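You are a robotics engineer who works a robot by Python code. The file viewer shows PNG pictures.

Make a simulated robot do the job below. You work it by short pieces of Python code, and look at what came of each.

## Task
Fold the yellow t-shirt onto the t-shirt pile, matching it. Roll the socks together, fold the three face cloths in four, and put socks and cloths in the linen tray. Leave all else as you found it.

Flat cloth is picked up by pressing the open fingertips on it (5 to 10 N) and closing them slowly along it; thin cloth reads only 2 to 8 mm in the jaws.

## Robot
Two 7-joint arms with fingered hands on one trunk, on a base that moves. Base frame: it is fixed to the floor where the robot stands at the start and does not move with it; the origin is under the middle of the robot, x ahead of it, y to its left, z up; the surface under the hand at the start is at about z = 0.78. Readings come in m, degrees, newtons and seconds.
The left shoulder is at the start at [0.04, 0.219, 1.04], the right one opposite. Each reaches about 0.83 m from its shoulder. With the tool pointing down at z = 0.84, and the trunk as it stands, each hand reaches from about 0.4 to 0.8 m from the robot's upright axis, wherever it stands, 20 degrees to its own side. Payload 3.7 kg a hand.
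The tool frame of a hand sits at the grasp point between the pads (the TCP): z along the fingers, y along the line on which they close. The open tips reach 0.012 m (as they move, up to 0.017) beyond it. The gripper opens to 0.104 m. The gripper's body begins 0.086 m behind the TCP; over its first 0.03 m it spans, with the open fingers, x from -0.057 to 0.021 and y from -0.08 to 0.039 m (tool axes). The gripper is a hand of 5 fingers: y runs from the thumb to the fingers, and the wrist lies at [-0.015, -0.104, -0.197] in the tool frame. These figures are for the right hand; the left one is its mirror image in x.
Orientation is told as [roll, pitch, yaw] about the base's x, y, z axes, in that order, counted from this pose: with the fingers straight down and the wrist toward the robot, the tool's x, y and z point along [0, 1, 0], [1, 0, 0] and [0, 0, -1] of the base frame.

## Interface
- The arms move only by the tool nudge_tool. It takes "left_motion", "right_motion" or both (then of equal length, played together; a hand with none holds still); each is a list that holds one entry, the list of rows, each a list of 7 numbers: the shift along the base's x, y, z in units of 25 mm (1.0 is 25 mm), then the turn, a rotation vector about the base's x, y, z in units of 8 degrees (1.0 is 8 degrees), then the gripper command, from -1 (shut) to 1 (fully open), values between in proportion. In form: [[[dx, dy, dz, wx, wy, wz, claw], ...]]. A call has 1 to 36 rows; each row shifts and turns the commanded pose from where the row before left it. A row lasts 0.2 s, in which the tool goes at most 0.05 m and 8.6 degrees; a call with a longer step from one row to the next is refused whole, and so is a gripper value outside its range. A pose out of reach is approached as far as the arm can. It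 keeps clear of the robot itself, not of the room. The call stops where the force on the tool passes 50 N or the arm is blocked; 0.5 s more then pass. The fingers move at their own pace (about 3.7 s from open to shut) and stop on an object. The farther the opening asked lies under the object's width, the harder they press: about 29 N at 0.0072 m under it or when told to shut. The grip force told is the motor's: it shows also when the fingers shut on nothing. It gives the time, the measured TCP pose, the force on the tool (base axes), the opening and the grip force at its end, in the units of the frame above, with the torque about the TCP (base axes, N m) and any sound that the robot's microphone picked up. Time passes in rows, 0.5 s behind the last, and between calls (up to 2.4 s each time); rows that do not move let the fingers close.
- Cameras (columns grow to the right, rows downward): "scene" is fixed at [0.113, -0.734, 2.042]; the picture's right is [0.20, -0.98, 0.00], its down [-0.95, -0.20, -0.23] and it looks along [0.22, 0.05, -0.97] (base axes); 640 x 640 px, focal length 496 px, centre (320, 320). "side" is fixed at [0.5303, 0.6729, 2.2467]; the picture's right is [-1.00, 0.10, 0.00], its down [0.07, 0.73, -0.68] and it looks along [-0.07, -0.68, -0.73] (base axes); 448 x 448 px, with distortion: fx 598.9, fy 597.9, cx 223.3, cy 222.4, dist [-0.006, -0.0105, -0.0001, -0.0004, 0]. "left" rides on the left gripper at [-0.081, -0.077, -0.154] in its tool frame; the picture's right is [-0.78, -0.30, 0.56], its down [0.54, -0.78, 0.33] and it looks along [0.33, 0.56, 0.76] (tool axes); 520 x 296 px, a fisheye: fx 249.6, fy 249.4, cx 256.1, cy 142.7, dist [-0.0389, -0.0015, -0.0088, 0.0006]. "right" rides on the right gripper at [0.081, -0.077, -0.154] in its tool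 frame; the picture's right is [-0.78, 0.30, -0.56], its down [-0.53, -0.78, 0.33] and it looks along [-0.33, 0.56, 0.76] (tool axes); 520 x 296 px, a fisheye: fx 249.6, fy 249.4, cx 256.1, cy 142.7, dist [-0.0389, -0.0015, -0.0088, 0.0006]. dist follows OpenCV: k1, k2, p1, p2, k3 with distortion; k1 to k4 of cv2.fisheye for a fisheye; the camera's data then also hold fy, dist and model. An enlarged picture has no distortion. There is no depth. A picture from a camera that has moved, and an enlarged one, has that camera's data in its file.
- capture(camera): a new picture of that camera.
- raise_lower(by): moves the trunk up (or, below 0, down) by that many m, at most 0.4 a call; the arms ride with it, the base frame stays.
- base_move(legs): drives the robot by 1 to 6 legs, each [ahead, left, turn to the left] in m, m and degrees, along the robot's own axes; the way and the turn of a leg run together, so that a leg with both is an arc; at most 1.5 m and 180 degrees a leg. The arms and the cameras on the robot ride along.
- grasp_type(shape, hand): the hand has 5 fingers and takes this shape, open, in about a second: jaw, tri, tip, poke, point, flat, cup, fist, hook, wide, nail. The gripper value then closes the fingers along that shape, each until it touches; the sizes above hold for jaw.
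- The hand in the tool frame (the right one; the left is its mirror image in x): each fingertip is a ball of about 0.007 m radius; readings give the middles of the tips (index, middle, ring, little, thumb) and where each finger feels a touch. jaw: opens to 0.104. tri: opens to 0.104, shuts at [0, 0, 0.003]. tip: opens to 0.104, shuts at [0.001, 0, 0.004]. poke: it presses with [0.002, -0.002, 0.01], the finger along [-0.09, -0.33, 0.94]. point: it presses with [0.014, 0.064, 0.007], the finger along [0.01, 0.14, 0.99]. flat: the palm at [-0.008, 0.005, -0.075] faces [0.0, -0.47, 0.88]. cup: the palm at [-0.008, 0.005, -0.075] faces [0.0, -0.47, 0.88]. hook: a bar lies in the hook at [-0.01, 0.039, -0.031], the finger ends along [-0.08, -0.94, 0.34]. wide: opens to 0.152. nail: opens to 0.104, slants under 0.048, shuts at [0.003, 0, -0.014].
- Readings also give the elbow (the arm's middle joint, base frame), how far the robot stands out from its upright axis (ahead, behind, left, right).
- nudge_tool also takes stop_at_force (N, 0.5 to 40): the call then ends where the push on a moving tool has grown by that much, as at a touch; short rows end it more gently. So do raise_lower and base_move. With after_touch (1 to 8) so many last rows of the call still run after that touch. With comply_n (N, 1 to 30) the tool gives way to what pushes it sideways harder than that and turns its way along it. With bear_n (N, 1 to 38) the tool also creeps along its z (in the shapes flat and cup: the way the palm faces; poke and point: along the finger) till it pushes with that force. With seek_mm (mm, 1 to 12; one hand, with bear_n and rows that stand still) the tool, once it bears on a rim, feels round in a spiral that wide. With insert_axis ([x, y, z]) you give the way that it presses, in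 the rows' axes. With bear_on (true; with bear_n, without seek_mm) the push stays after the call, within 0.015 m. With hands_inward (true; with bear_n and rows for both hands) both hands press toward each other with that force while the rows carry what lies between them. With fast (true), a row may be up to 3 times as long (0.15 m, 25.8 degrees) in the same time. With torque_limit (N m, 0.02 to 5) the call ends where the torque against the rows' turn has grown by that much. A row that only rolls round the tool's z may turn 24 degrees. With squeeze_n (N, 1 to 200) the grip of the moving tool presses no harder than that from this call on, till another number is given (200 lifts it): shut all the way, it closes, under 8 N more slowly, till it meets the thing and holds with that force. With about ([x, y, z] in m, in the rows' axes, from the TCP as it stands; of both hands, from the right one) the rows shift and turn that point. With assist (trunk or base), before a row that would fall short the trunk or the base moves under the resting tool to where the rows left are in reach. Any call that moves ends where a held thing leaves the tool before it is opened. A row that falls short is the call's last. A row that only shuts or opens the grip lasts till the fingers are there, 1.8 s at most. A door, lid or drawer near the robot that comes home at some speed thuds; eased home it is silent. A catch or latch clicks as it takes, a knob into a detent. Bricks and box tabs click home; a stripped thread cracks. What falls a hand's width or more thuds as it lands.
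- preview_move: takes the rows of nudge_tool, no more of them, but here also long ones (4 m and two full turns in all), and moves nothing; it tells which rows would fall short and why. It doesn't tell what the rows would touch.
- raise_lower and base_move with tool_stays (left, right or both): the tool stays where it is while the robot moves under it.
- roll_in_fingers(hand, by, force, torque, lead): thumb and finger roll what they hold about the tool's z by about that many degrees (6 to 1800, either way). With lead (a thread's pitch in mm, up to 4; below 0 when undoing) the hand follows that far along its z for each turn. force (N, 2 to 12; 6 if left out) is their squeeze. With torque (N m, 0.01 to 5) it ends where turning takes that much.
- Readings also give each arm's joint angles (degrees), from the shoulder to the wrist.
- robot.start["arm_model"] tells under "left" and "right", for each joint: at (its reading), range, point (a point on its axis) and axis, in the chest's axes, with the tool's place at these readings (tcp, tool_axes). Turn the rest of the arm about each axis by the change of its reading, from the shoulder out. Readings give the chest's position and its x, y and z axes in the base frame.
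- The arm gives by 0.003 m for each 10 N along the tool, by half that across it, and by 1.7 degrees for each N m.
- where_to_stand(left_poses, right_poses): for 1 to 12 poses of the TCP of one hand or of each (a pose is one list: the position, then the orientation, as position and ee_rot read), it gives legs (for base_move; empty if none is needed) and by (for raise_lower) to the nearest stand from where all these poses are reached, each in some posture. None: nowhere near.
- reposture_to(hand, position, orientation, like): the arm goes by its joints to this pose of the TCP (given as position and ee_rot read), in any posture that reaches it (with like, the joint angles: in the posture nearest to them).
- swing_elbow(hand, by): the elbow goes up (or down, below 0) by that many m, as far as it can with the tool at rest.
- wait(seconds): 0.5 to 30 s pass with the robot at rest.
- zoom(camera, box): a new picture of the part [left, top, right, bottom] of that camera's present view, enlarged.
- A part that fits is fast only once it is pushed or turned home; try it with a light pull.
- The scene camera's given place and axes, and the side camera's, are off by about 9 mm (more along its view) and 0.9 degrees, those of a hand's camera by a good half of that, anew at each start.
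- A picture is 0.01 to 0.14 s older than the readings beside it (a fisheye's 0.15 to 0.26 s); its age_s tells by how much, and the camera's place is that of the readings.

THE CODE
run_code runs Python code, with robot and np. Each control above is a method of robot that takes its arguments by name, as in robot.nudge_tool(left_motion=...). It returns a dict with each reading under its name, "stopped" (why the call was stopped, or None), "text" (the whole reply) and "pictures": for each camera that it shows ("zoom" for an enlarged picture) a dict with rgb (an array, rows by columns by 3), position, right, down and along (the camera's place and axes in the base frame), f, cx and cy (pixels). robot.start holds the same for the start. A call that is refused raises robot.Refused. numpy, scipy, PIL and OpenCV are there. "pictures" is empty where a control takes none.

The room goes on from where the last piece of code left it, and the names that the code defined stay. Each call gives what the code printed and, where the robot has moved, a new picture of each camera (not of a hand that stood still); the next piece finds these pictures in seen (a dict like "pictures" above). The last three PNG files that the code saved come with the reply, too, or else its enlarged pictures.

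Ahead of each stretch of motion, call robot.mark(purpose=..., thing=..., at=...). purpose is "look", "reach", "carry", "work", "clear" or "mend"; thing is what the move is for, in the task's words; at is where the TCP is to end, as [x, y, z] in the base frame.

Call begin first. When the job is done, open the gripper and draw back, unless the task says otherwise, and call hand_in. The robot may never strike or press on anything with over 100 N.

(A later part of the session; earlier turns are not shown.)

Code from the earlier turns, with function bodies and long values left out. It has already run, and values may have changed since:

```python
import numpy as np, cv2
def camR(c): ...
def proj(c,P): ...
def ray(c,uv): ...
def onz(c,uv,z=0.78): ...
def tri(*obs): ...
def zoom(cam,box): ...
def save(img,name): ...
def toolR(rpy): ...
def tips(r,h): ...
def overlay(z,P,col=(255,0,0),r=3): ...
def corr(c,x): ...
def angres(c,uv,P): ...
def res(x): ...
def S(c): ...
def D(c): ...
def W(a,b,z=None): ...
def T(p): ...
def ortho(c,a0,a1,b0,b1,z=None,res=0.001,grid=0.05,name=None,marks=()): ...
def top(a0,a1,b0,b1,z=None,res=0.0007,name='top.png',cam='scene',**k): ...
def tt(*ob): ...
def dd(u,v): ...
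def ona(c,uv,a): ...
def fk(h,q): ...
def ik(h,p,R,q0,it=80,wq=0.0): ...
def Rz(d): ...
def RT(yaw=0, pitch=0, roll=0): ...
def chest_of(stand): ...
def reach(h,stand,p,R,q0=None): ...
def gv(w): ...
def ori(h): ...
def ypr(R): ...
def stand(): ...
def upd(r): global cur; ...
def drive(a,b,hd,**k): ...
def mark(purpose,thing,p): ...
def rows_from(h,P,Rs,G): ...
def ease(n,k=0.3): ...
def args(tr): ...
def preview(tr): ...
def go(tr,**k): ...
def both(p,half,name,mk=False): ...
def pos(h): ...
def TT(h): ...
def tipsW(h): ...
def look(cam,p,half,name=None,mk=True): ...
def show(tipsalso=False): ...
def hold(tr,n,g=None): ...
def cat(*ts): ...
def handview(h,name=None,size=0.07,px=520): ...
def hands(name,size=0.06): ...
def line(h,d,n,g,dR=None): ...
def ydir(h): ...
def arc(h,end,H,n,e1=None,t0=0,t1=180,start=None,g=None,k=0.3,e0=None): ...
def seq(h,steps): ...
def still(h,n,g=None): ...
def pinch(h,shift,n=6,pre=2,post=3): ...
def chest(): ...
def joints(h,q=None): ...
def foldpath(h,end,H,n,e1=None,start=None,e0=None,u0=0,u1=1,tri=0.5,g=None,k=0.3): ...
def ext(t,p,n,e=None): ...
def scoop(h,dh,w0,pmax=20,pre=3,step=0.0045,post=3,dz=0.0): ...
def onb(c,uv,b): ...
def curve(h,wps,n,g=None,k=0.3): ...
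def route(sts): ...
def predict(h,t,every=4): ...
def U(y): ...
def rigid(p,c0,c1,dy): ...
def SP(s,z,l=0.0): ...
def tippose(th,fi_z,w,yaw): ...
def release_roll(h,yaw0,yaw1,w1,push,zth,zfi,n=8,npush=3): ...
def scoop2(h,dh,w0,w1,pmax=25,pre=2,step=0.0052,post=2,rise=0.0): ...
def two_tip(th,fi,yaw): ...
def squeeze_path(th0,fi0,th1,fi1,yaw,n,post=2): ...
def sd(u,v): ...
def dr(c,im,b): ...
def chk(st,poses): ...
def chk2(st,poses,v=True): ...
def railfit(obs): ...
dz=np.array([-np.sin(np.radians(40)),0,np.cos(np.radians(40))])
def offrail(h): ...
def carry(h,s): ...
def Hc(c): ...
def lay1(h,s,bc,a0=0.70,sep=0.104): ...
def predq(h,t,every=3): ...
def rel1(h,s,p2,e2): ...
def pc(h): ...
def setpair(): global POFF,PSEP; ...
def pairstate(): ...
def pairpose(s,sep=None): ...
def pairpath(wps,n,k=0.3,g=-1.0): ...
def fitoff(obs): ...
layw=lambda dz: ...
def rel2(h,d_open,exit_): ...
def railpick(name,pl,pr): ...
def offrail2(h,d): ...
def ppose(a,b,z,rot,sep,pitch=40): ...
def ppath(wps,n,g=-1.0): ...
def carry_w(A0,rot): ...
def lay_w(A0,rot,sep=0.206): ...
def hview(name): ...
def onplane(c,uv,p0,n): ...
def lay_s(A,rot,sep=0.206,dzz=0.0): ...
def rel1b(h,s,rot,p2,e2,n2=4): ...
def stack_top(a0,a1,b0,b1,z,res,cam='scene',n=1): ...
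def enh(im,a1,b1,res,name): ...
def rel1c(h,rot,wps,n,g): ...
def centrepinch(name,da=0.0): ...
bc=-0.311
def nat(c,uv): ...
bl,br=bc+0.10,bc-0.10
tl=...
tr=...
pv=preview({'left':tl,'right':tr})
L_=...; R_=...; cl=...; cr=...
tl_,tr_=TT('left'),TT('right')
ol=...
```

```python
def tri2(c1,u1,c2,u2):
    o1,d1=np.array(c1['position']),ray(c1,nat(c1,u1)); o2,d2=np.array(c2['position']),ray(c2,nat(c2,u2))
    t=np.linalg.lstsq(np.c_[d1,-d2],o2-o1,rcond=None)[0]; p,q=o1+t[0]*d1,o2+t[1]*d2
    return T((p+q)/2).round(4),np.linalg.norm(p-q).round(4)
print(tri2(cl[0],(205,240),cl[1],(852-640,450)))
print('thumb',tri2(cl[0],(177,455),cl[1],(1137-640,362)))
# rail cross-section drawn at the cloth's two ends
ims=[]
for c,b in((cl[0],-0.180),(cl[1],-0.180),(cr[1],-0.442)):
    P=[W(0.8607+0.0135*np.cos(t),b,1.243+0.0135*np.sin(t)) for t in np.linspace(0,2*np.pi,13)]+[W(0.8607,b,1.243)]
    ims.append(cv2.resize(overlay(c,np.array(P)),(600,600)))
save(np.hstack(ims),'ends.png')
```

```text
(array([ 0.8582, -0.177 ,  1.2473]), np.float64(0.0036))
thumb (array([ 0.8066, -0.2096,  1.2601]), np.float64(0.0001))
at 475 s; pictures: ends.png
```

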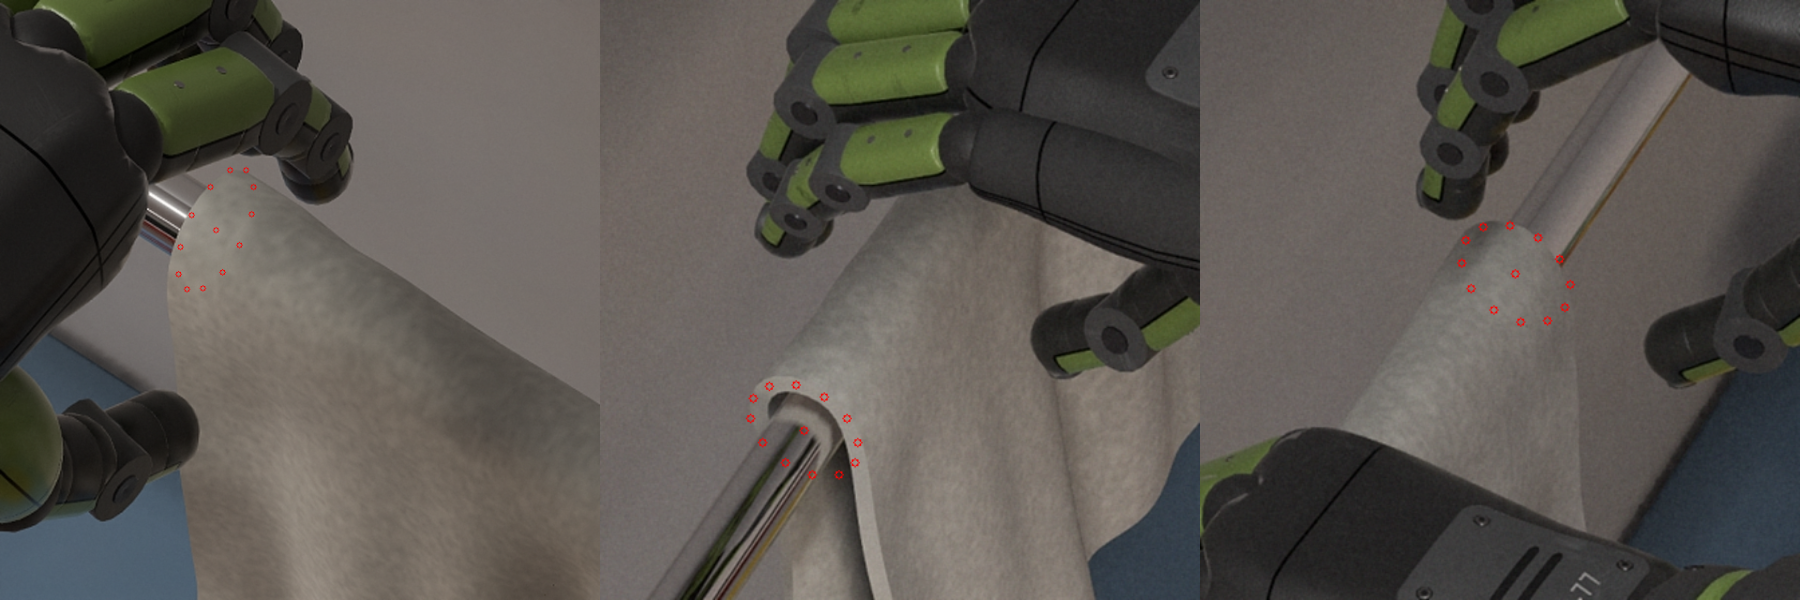

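```python
ok=railpick('white face cloth',np.array([0.8607,bl-0.001,1.2402]),np.array([0.8607,br-0.001,1.2415]))
print(ok)
cl=both(pos('left')+[0.0,0,-0.03],0.07,'l.png',False); cr=both(pos('right')+[0.0,0,-0.03],0.07,'r.png',False); L_,R_=hview('hv.png')
```

```text
left p [ 0.861  -0.2114  1.2412] ypr [-3.8 40.3 -0.2] F [4.1 0.9 2.7] w 0.0108 gf 8.1 el [0.47 0.01 1.2 ] q [101  23 -72  72  37 -59  51]
   tips [[-0.0056, 0.0143, 0.0049], [0.0115, 0.0135, 0.0046], [0.0285, 0.0117, 0.0014], [0.0428, 0.0072, -0.012], [-0.0006, -0.0184, 0.0033]]
right p [ 0.861  -0.4112  1.2453] ypr [ 4.4 40.4 -0.2] F [7.1 1.3 6.5] w 0.0108 gf 8.0 el [ 0.46 -0.64  1.23] q [106  23 -80  70  41 -56  54]
   tips [[0.0052, 0.0153, 0.0046], [-0.0115, 0.0142, 0.0058], [-0.0276, 0.0128, 0.0005], [-0.0419, 0.0057, -0.0121], [0.0001, -0.0188, 0.0035]]
stand [ 0.1307 -0.3188 -0.1     1.1375] t 479.1
None
[np.float64(0.032299999999999995), np.float64(0.033549999999999996)]
left p [ 0.8442 -0.2115  1.2593] ypr [-3.5 40.2 -0.3] F [ 1.9  1.7 -0.1] w 0.0086 gf 8.3 el [0.46 0.02 1.21] q [103  24 -71  74  38 -62  51]
   tips [[-0.0065, 0.0086, 0.0045], [0.0118, 0.01, 0.0033], [0.0277, 0.0058, 0.0006], [0.0431, 0.006, -0.0119], [-0.0005, -0.0082, 0.0009]]
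right p [ 0.844  -0.4113  1.2613] ypr [ 4.1 40.   0. ] F [3.1 0.4 1. ] w 0.0064 gf 8.2 el [ 0.45 -0.64  1.23] q [108  24 -78  73  42 -59  54]
   tips [[0.0057, 0.008, 0.0039], [-0.0111, 0.0082, 0.0043], [-0.0282, 0.0074, 0.0001], [-0.042, 0.0043, -0.0119], [-0.001, -0.0097, 0.002]]
stand [ 0.1307 -0.3188 -0.1     1.1375] t 481.6
None
True
at 483 s; pictures: scene, right, left, side, l.png, r.png, hv.png
```

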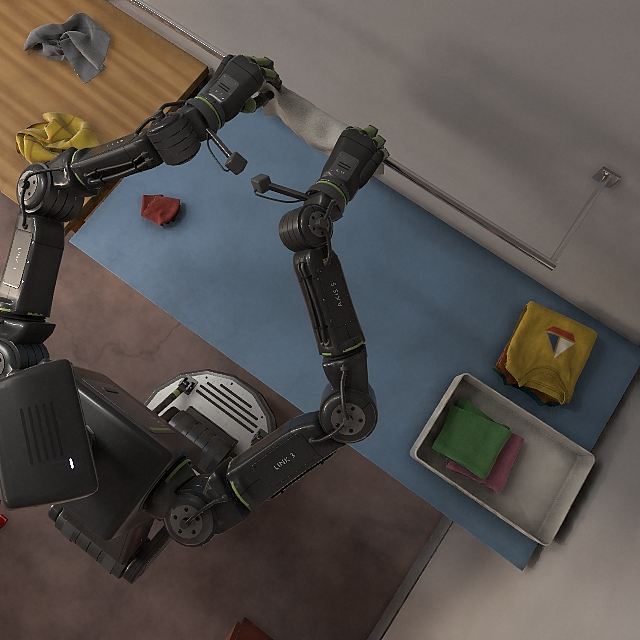

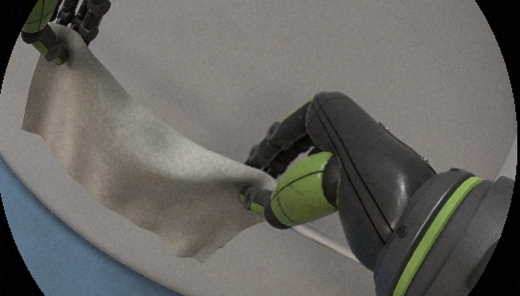

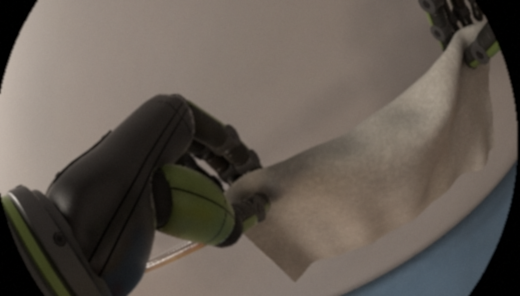

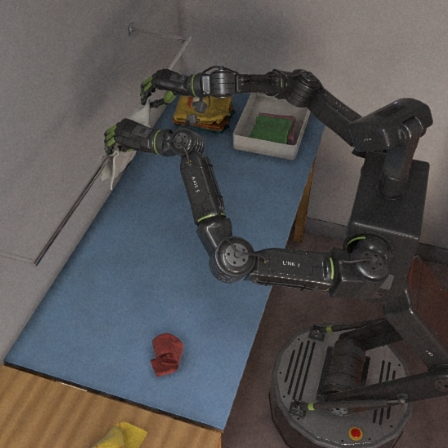

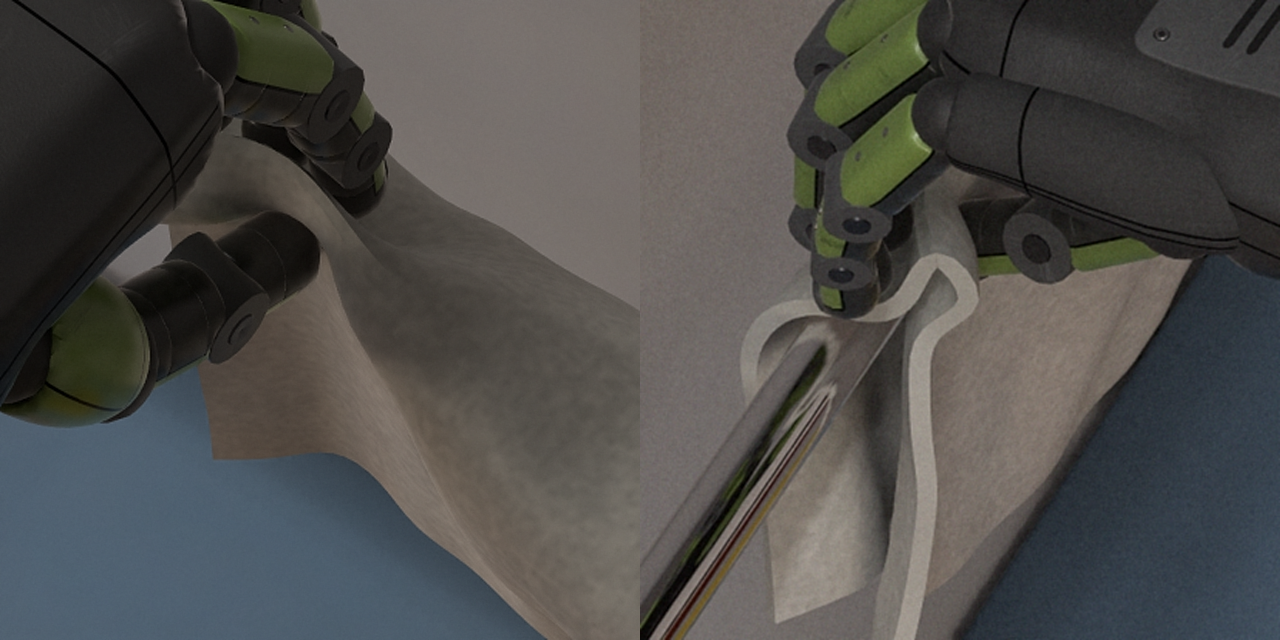

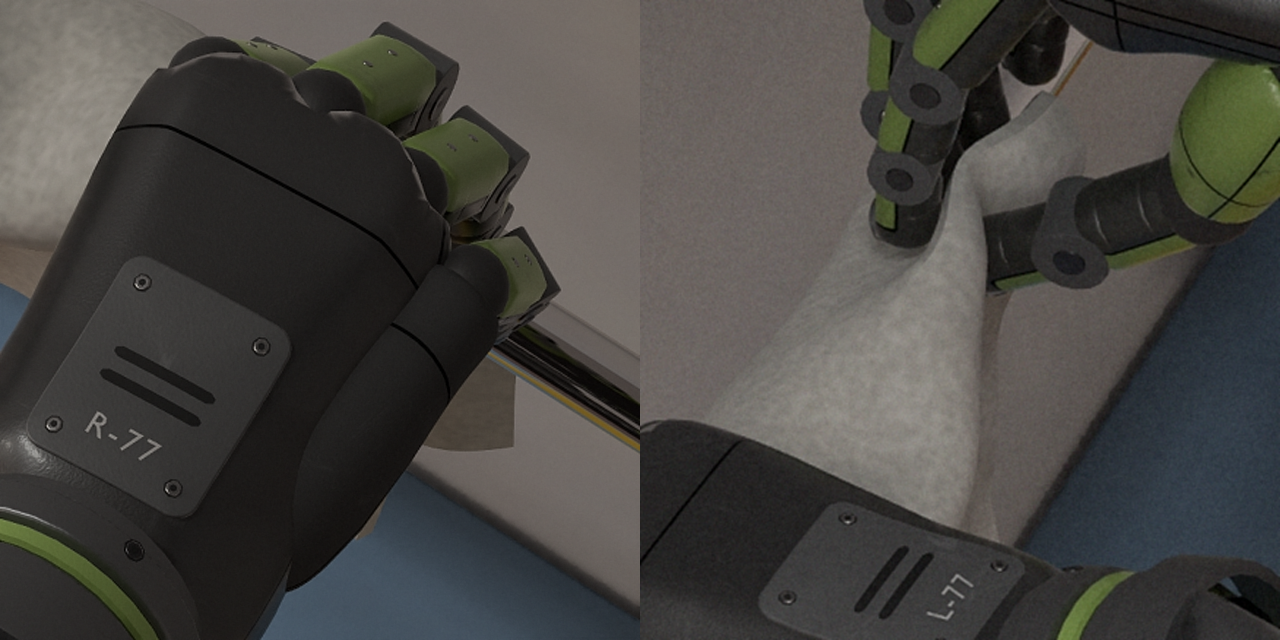

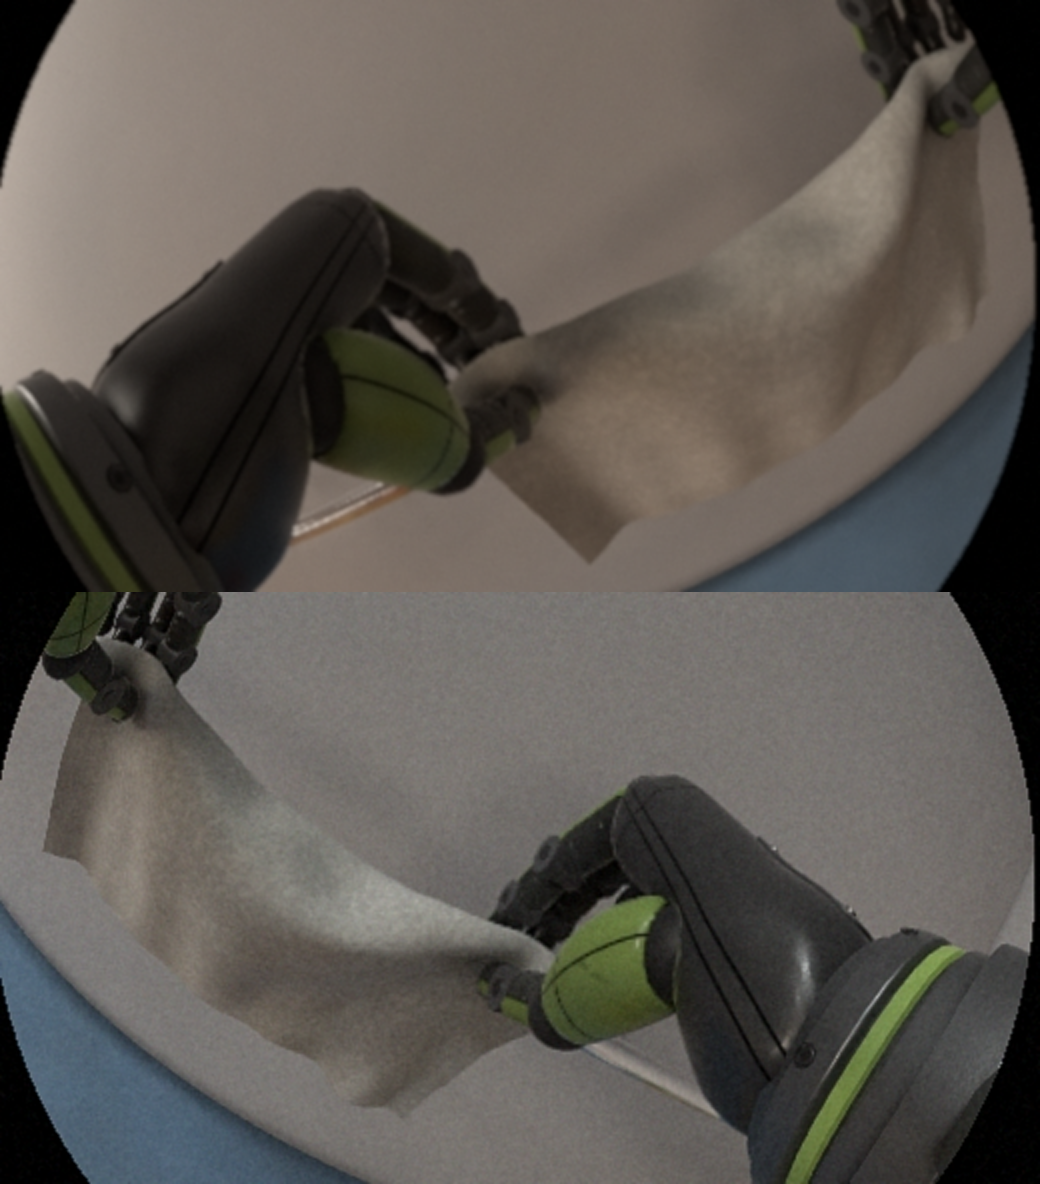

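```python
tr_=ppath([(0.815,bc,1.325,0,0.202,40),(0.77,bc,1.35,0,0.204,40),(0.725,bc,1.31,0,0.206,40),(0.705,bc,1.12,0,0.206,40),(0.70,bc,0.945,0,0.206,40)],26)
predq('left',tr_['left'],5); predq('right',tr_['right'],5)
pv=preview(tr_)
if 'every row is in reach' in pv['text']:
    mark('carry','white face cloth',(0.70,bc-0.103,0.945))
    r=go(tr_,squeeze_n=8); show(True)
    cw=both(np.array([0.70,bc,0.88]),0.18,'w.png',False); L_,R_=hview('hv.png')
```

```text
l 4 [ 0.817 -0.21   1.322] [110.  22. -69.  72.  44. -67.  46.] [0.46 0.01 1.25] 0.000
l 9 [ 0.723 -0.208  1.3  ] [109.  32. -67.  99.  44. -81.  57.] [0.44 0.06 1.24] 0.000
l 14 [ 0.707 -0.208  1.169] [ 96.  39. -74. 117.  30. -80.  71.] [0.43 0.09 1.17] 0.000
l 19 [ 0.702 -0.208  1.037] [ 81.  42. -83. 122.   9. -77.  82.] [0.42 0.1  1.1 ] 0.000
l 24 [ 0.7   -0.208  0.95 ] [ 71.  42. -88. 119.  -5. -74.  89.] [0.41 0.1  1.05] 0.000
l 25 [ 0.7   -0.208  0.945] [ 70.  42. -89. 119.  -6. -73.  90.] [0.41 0.1  1.05] 0.000
r 4 [ 0.816 -0.412  1.324] [114.  23. -76.  71.  48. -64.  49.] [ 0.45 -0.64  1.26] 0.000
r 9 [ 0.722 -0.414  1.299] [115.  34. -75.  99.  47. -77.  62.] [ 0.42 -0.69  1.26] 0.000
r 14 [ 0.707 -0.414  1.168] [102.  40. -82. 116.  32. -77.  76.] [ 0.42 -0.72  1.2 ] 0.000
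r 19 [ 0.702 -0.414  1.036] [ 88.  42. -91. 122.  10. -76.  88.] [ 0.43 -0.73  1.13] 0.000
r 24 [ 0.7   -0.414  0.95 ] [ 77.  41. -96. 119.  -4. -74.  95.] [ 0.42 -0.72  1.08] 0.000
r 25 [ 0.7   -0.414  0.945] [ 77.  41. -97. 118.  -5. -74.  95.] [ 0.42 -0.72  1.08] 0.000
every row is in reach
left fingertips at the last pose, as now bent (base frame): [[0.562, -0.477, 0.948], [0.57, -0.462, 0.949], [0.572, -0.444, 0.947], [0.574, -0.428, 0.959], [0.551, -0.466, 0.939]]
right fingertips at the last pose, as now bent (base frame): [[0.485, -0.655, 0.948], [0.48, -0.671, 0.948], [0.468, -0.685, 0.947], [0.457, -0.695, 0.957], [0.469, -0.655, 0.937]]
left p [ 0.6987 -0.2081  0.9455] ypr [-4.2 39.8  0. ] F [ 1.5  1.4 -0.3] w 0.0086 gf 8.4 el [0.41 0.1  1.06] q [ 70  42 -89 119  -6 -73  89]
   tips [[-0.0065, 0.0086, 0.0045], [0.0113, 0.0081, 0.0033], [0.0279, 0.0025, -0.0002], [0.0431, 0.006, -0.0119], [-0.0005, -0.0082, 0.0009]]
right p [ 0.6993 -0.4139  0.9453] ypr [ 4.  40.  -0.4] F [3.  0.3 1. ] w 0.0064 gf 8.1 el [ 0.42 -0.72  1.08] q [ 77  40 -97 118  -5 -75  95]
   tips [[0.0057, 0.008, 0.0039], [-0.0111, 0.0082, 0.0043], [-0.0275, 0.0027, -0.0008], [-0.042, 0.0043, -0.0119], [-0.0002, -0.0116, 0.003]]
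stand [ 0.1307 -0.3188 -0.1     1.1381] t 488.8
at 489 s; pictures: scene, right, left, side, w.png, hv.png
```

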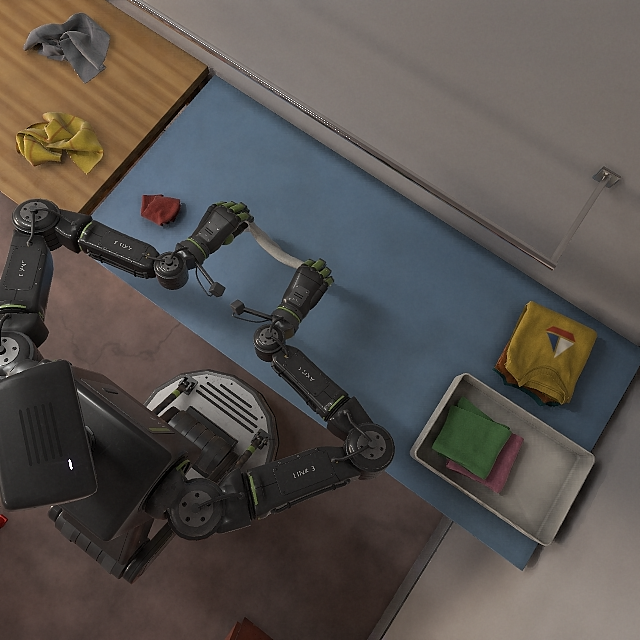

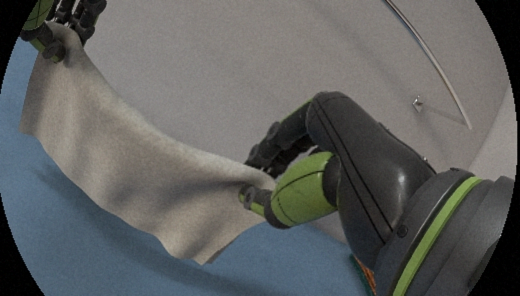

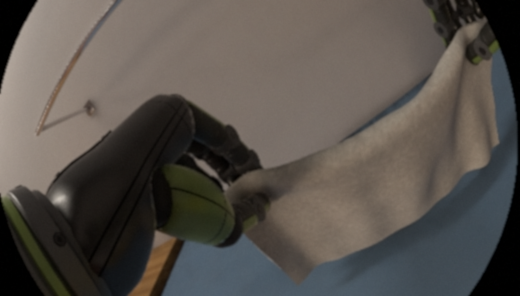

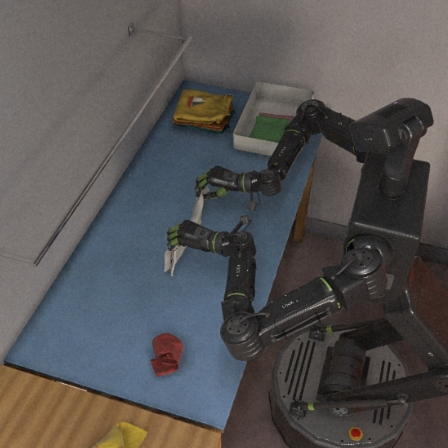

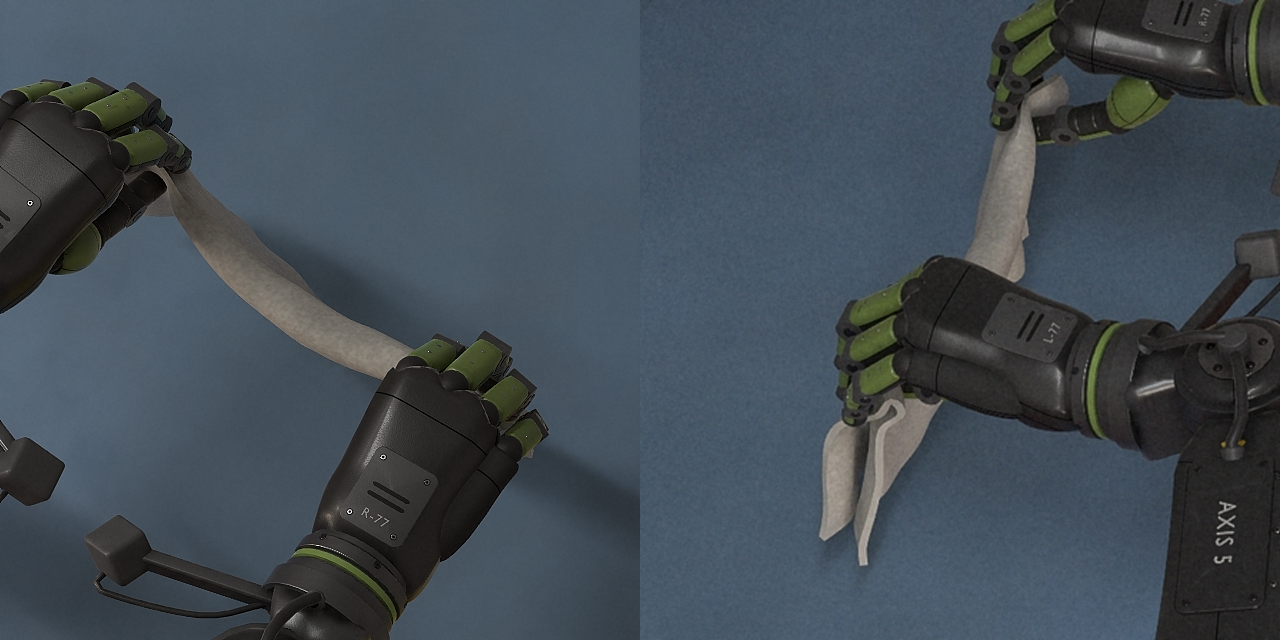

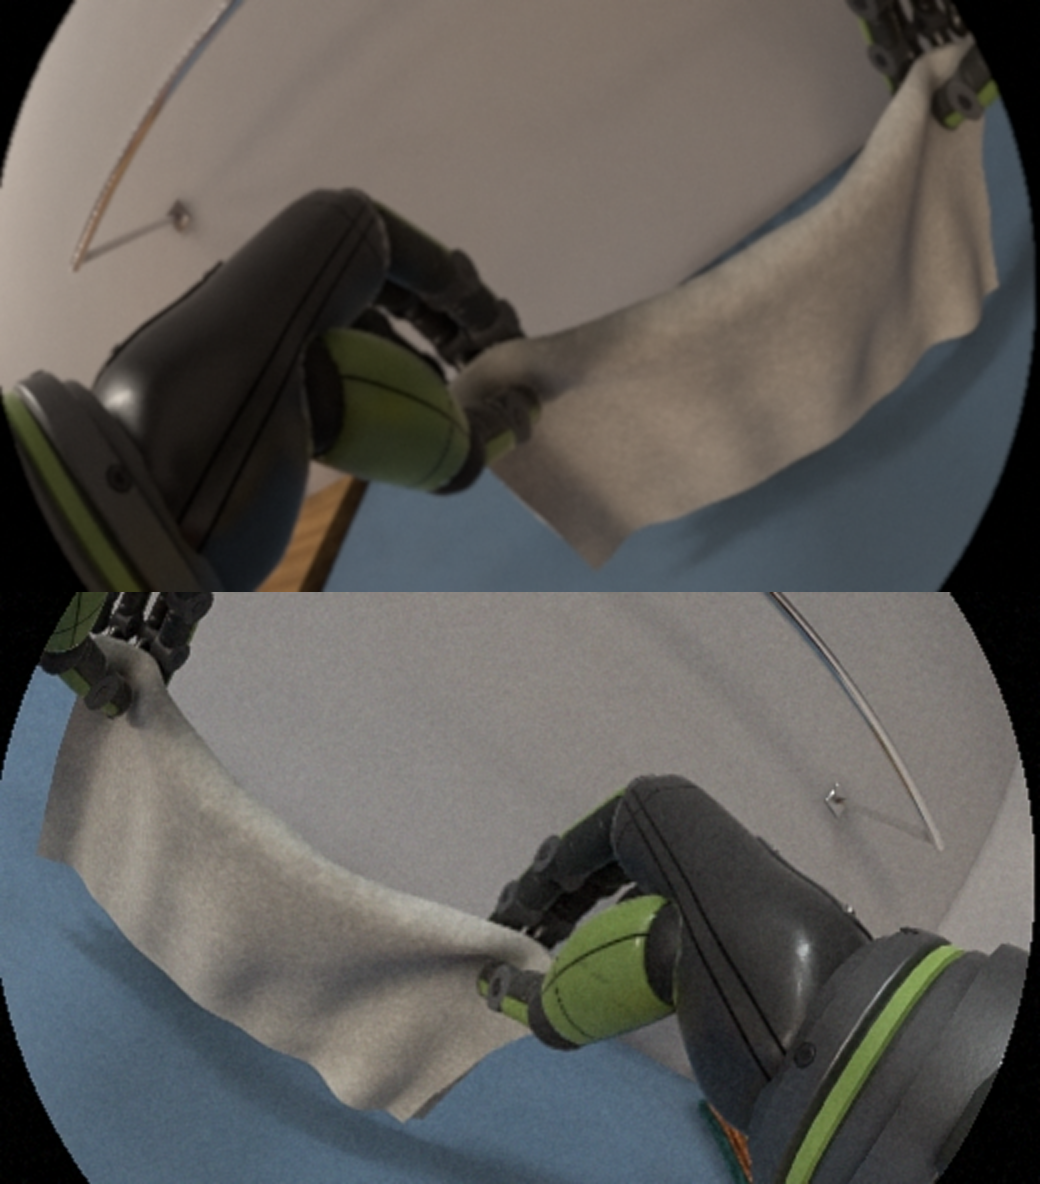

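```python
for uv in[(822-640,540),(863-640,565)]:
    print([onb(cw[1],nat(cw[1],uv),b) for b in(-0.175,-0.185)])
print('front left',T(tri((cw[1],nat(cw[1],(863-640,565))),(L_,(598/2,570/2)),(R_,(38/2,(854-592)/2)))[0]))
print('front right',T(tri((L_,(998/2,287/2)),(R_,(402/2,(1120-592)/2)))[0]))
both(np.array([0.70,-0.2,0.87]),0.09,'w.png',False)
z=zoom('right',[10,10,280,290]); save(z['rgb'],'z.png')
```

```text
[array([ 0.7337, -0.175 ,  0.8349]), array([ 0.7389, -0.185 ,  0.8207])]
[array([ 0.7106, -0.175 ,  0.8218]), array([ 0.7155, -0.185 ,  0.8075])]
front left [ 0.7097 -0.1732  0.8221]
front right [ 0.6816 -0.4174  0.8521]
at 489 s; pictures: w.png, z.png
```

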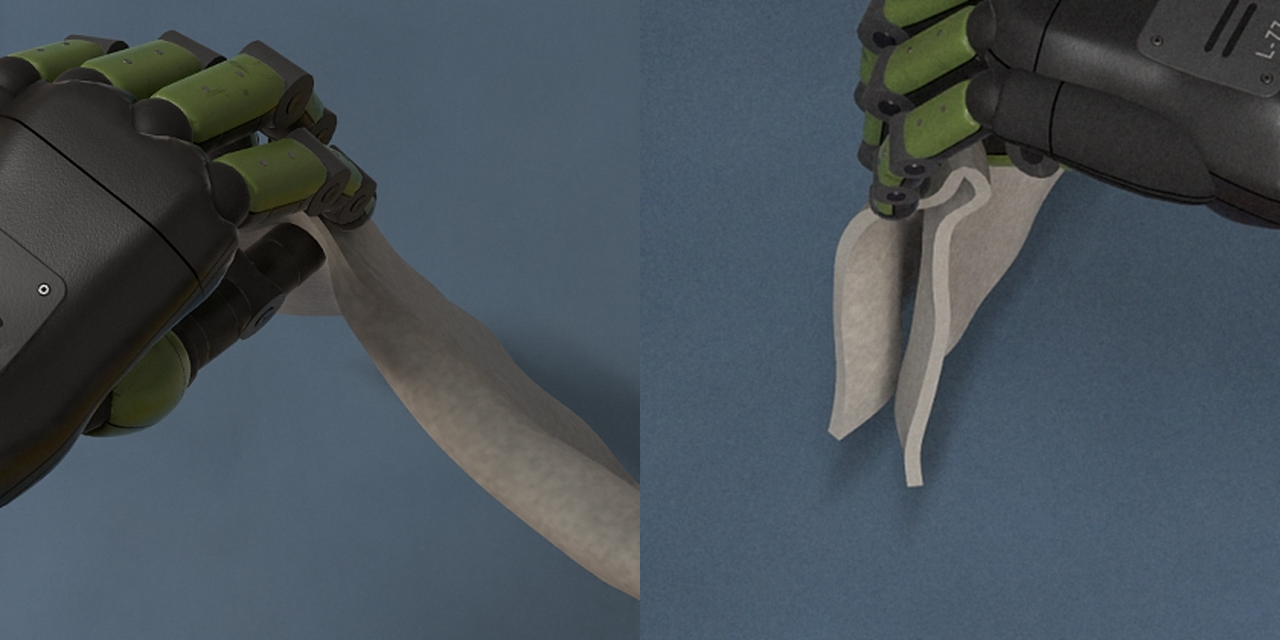

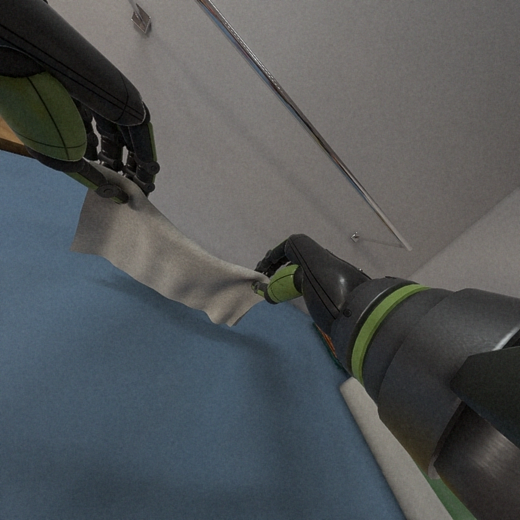

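```python
tr_=ppath([(0.697,bc,0.912,0,0.208,40),(0.667,bc,0.882,0,0.208,40),(0.625,bc,0.847,0,0.208,40),(0.587,bc,0.817,0,0.208,40),(0.565,bc,0.801,0,0.208,38)],14)
predq('left',tr_['left'],7); predq('right',tr_['right'],7)
pv=preview(tr_)
if 'every row is in reach' in pv['text']:
    mark('work','white face cloth',(0.565,bc-0.104,0.801))
    r=go(tr_); show(True)
    top(0.50,0.76,-0.50,-0.12,z=0.79,res=0.0005,name='top.png')
    cw=both(np.array([0.63,bc,0.80]),0.18,'w.png',False); L_,R_=hview('hv.png')
```

```text
l 6 [ 0.646 -0.207  0.864] [ 59.  42. -95. 121. -23. -77.  97.] [0.39 0.11 1.01] 0.000
l 13 [ 0.565 -0.207  0.801] [  48.   42. -102.  124.  -36.  -85.  101.] [0.36 0.11 0.97] 0.000
r 6 [ 0.646 -0.415  0.864] [  66.   41. -103.  120.  -21.  -79.  103.] [ 0.4  -0.72  1.03] 0.000
r 13 [ 0.565 -0.415  0.801] [  55.   40. -110.  124.  -33.  -88.  106.] [ 0.38 -0.72  0.99] 0.000
every row is in reach
left fingertips at the last pose, as now bent (base frame): [[0.44, -0.423, 0.803], [0.447, -0.408, 0.804], [0.449, -0.39, 0.803], [0.452, -0.374, 0.814], [0.428, -0.412, 0.795]]
right fingertips at the last pose, as now bent (base frame): [[0.362, -0.602, 0.803], [0.356, -0.618, 0.803], [0.344, -0.632, 0.803], [0.334, -0.643, 0.813], [0.345, -0.602, 0.793]]
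left p [ 0.5661 -0.2064  0.8013] ypr [-3.7 38.2  0. ] F [ 1.4  1.9 -0.2] w 0.0086 gf 7.6 el [0.35 0.11 0.97] q [  47   43 -101  124  -36  -84  101]
   tips [[-0.0065, 0.0086, 0.0045], [0.0113, 0.0081, 0.0033], [0.0279, 0.0025, -0.0002], [0.0431, 0.006, -0.0119], [-0.0005, -0.0082, 0.0009]]
right p [ 0.5656 -0.4151  0.8009] ypr [ 4.1 38.3  0.3] F [2.9 0.6 1.2] w 0.0064 gf 8.3 el [ 0.38 -0.72  0.99] q [  55   40 -110  124  -34  -88  106]
   tips [[0.0057, 0.008, 0.0039], [-0.0111, 0.0082, 0.0043], [-0.0275, 0.0027, -0.0008], [-0.042, 0.0043, -0.0119], [-0.0002, -0.0116, 0.003]]
stand [ 0.1307 -0.3188 -0.1     1.138 ] t 492.5
at 492 s; pictures: scene, right, left, side, top.png, w.png, hv.png
```

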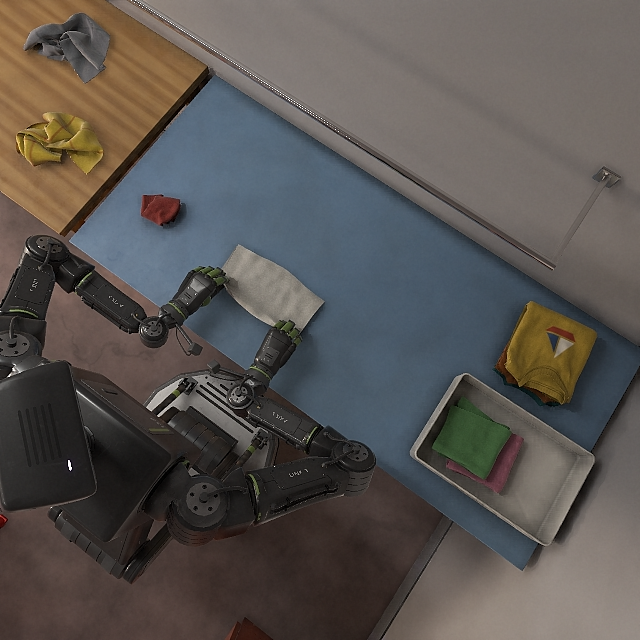

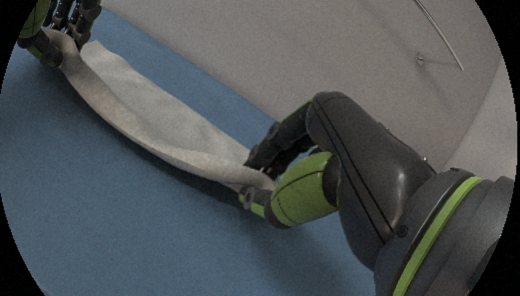

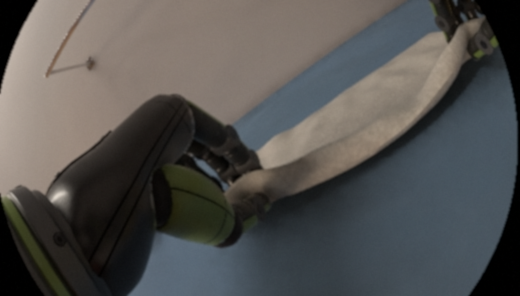

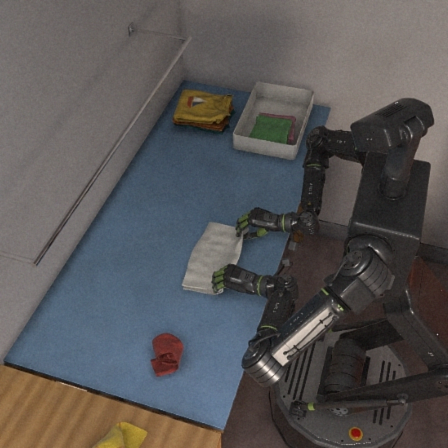

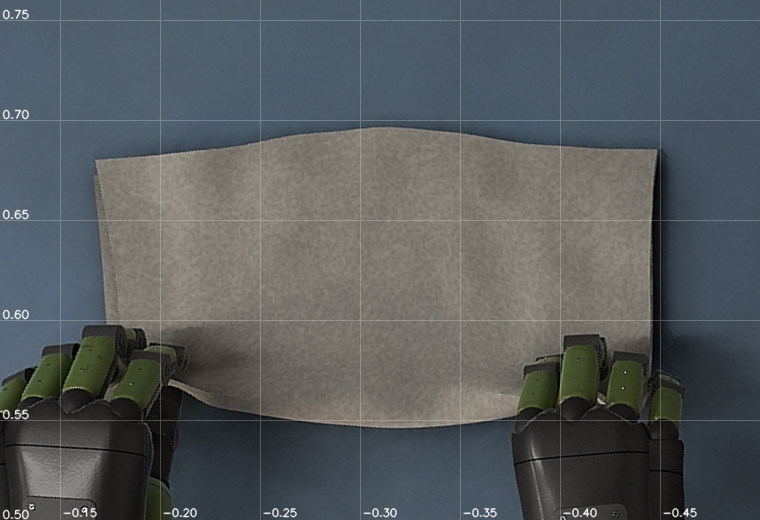

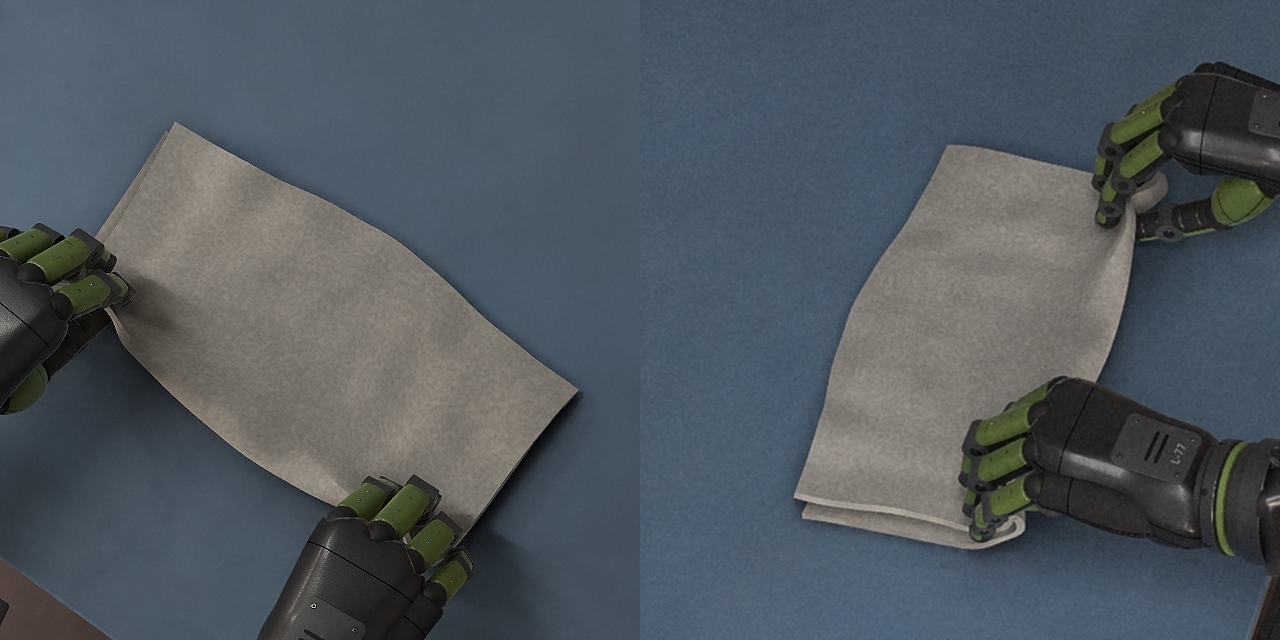

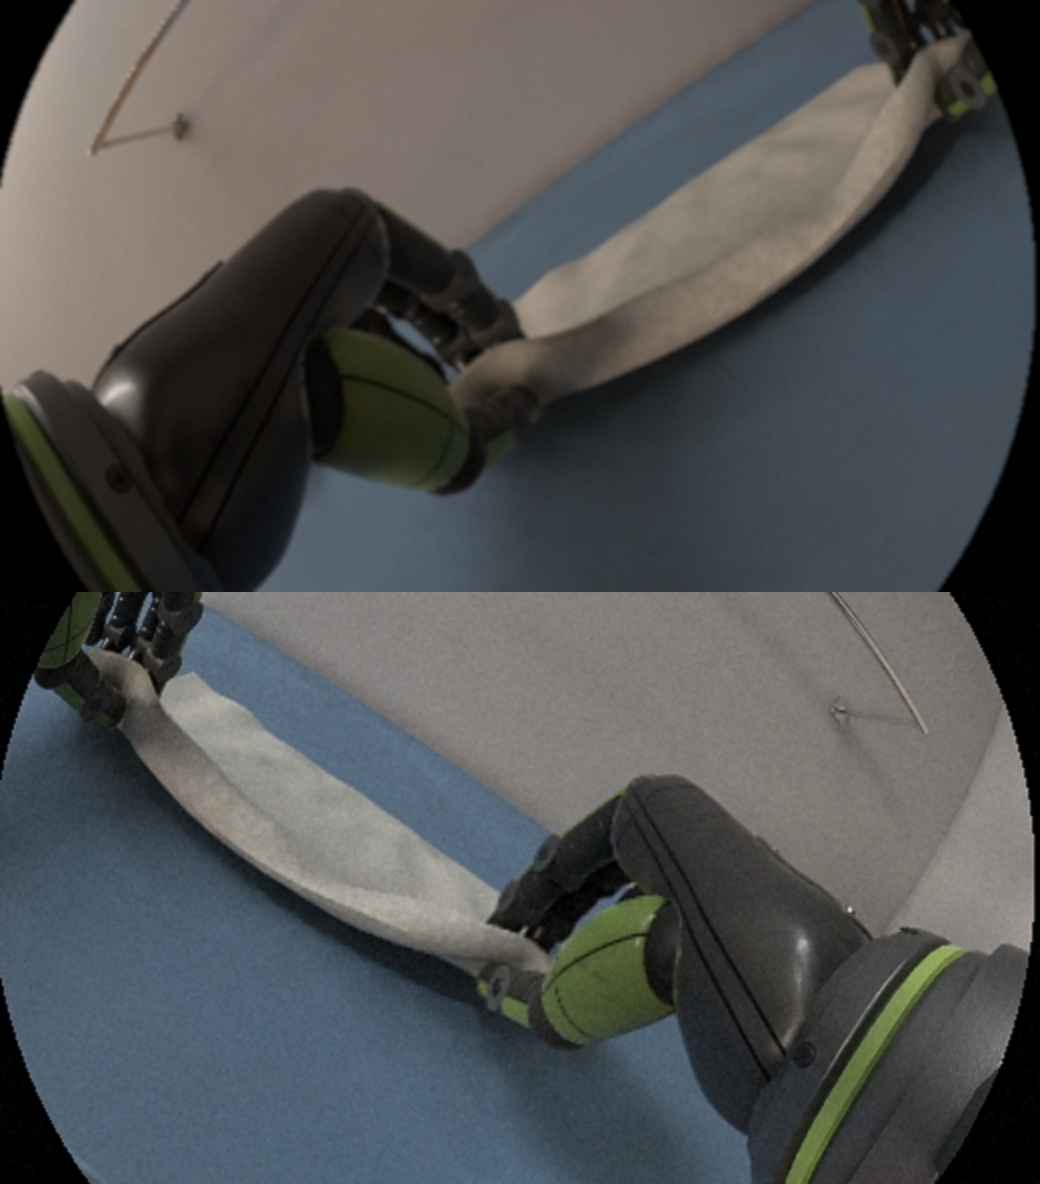

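```python
tl=rel1('left',1,(0.56,bc+0.14,0.90),(-58,4)); tr=rel1('right',-1,(0.65,bc-0.19,0.90),(58,4))
predq('left',tl,6); predq('right',tr,6)
pv=preview({'left':tl,'right':tr})
if 'every row is in reach' in pv['text']:
    mark('clear','white face cloth',(0.65,bc-0.19,0.90))
    r=go({'left':tl,'right':tr},squeeze_n=200); show(True)
    top(0.50,0.76,-0.50,-0.12,z=0.79,res=0.0005,name='top.png')
    cl=both(pos('left'),0.08,'l.png',True); cr=both(pos('right'),0.08,'r.png',True)
```

```text
l 5 [ 0.538 -0.206  0.815] [  46.   43. -102.  130.  -38.  -89.   98.] [0.35 0.11 0.96] 0.000
l 11 [ 0.561 -0.186  0.887] [ 70.  58. -87. 135.  27. -63.  68.] [0.35 0.16 1.07] 0.000
l 16 [ 0.56  -0.171  0.9  ] [ 86.  62. -95. 120.  83. -43.   2.] [0.34 0.18 1.12] 0.000
r 5 [ 0.538 -0.415  0.815] [  54.   41. -111.  130.  -36.  -92.  104.] [ 0.37 -0.73  0.99] 0.000
r 11 [ 0.586 -0.45   0.886] [ 81.  58. -98. 130.  29. -55.  70.] [ 0.36 -0.79  1.11] 0.000
r 16 [ 0.65  -0.501  0.9  ] [  95.   55. -106.   97.  109.  -40.  -27.] [ 0.37 -0.78  1.15] 0.000
every row is in reach
left fingertips at the last pose, as now bent (base frame): [[0.438, -0.389, 0.897], [0.455, -0.385, 0.897], [0.471, -0.378, 0.9], [0.486, -0.378, 0.912], [0.441, -0.37, 0.898]]
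right fingertips at the last pose, as now bent (base frame): [[0.399, -0.708, 0.897], [0.408, -0.722, 0.897], [0.413, -0.739, 0.901], [0.422, -0.75, 0.912], [0.386, -0.724, 0.897]]
left p [ 0.56   -0.1717  0.8999] ypr [-58.3   3.8  -0.1] F [ 0.1  0.1 -0.1] w 0.0704 gf 0.1 el [0.34 0.18 1.12] q [ 86  62 -94 120  83 -43   1]
   tips [[-0.0057, 0.0409, 0.0043], [0.0116, 0.0407, 0.0041], [0.028, 0.0408, 0.0], [0.042, 0.0423, -0.012], [-0.0008, -0.0425, 0.0031]]
right p [ 0.6499 -0.501   0.9   ] ypr [58.1  3.7  0. ] F [0.9 0.8 0.4] w 0.0693 gf 0.1 el [ 0.37 -0.78  1.14] q [  93   56 -102   97  107  -41  -25]
   tips [[0.0058, 0.0413, 0.004], [-0.0114, 0.0418, 0.0039], [-0.0273, 0.0405, 0.0001], [-0.0425, 0.041, -0.0126], [-0.001, -0.0429, 0.0034]]
stand [ 0.1307 -0.3188 -0.1     1.1375] t 496.4
at 496 s; pictures: scene, right, left, side, top.png, l.png, r.png
```

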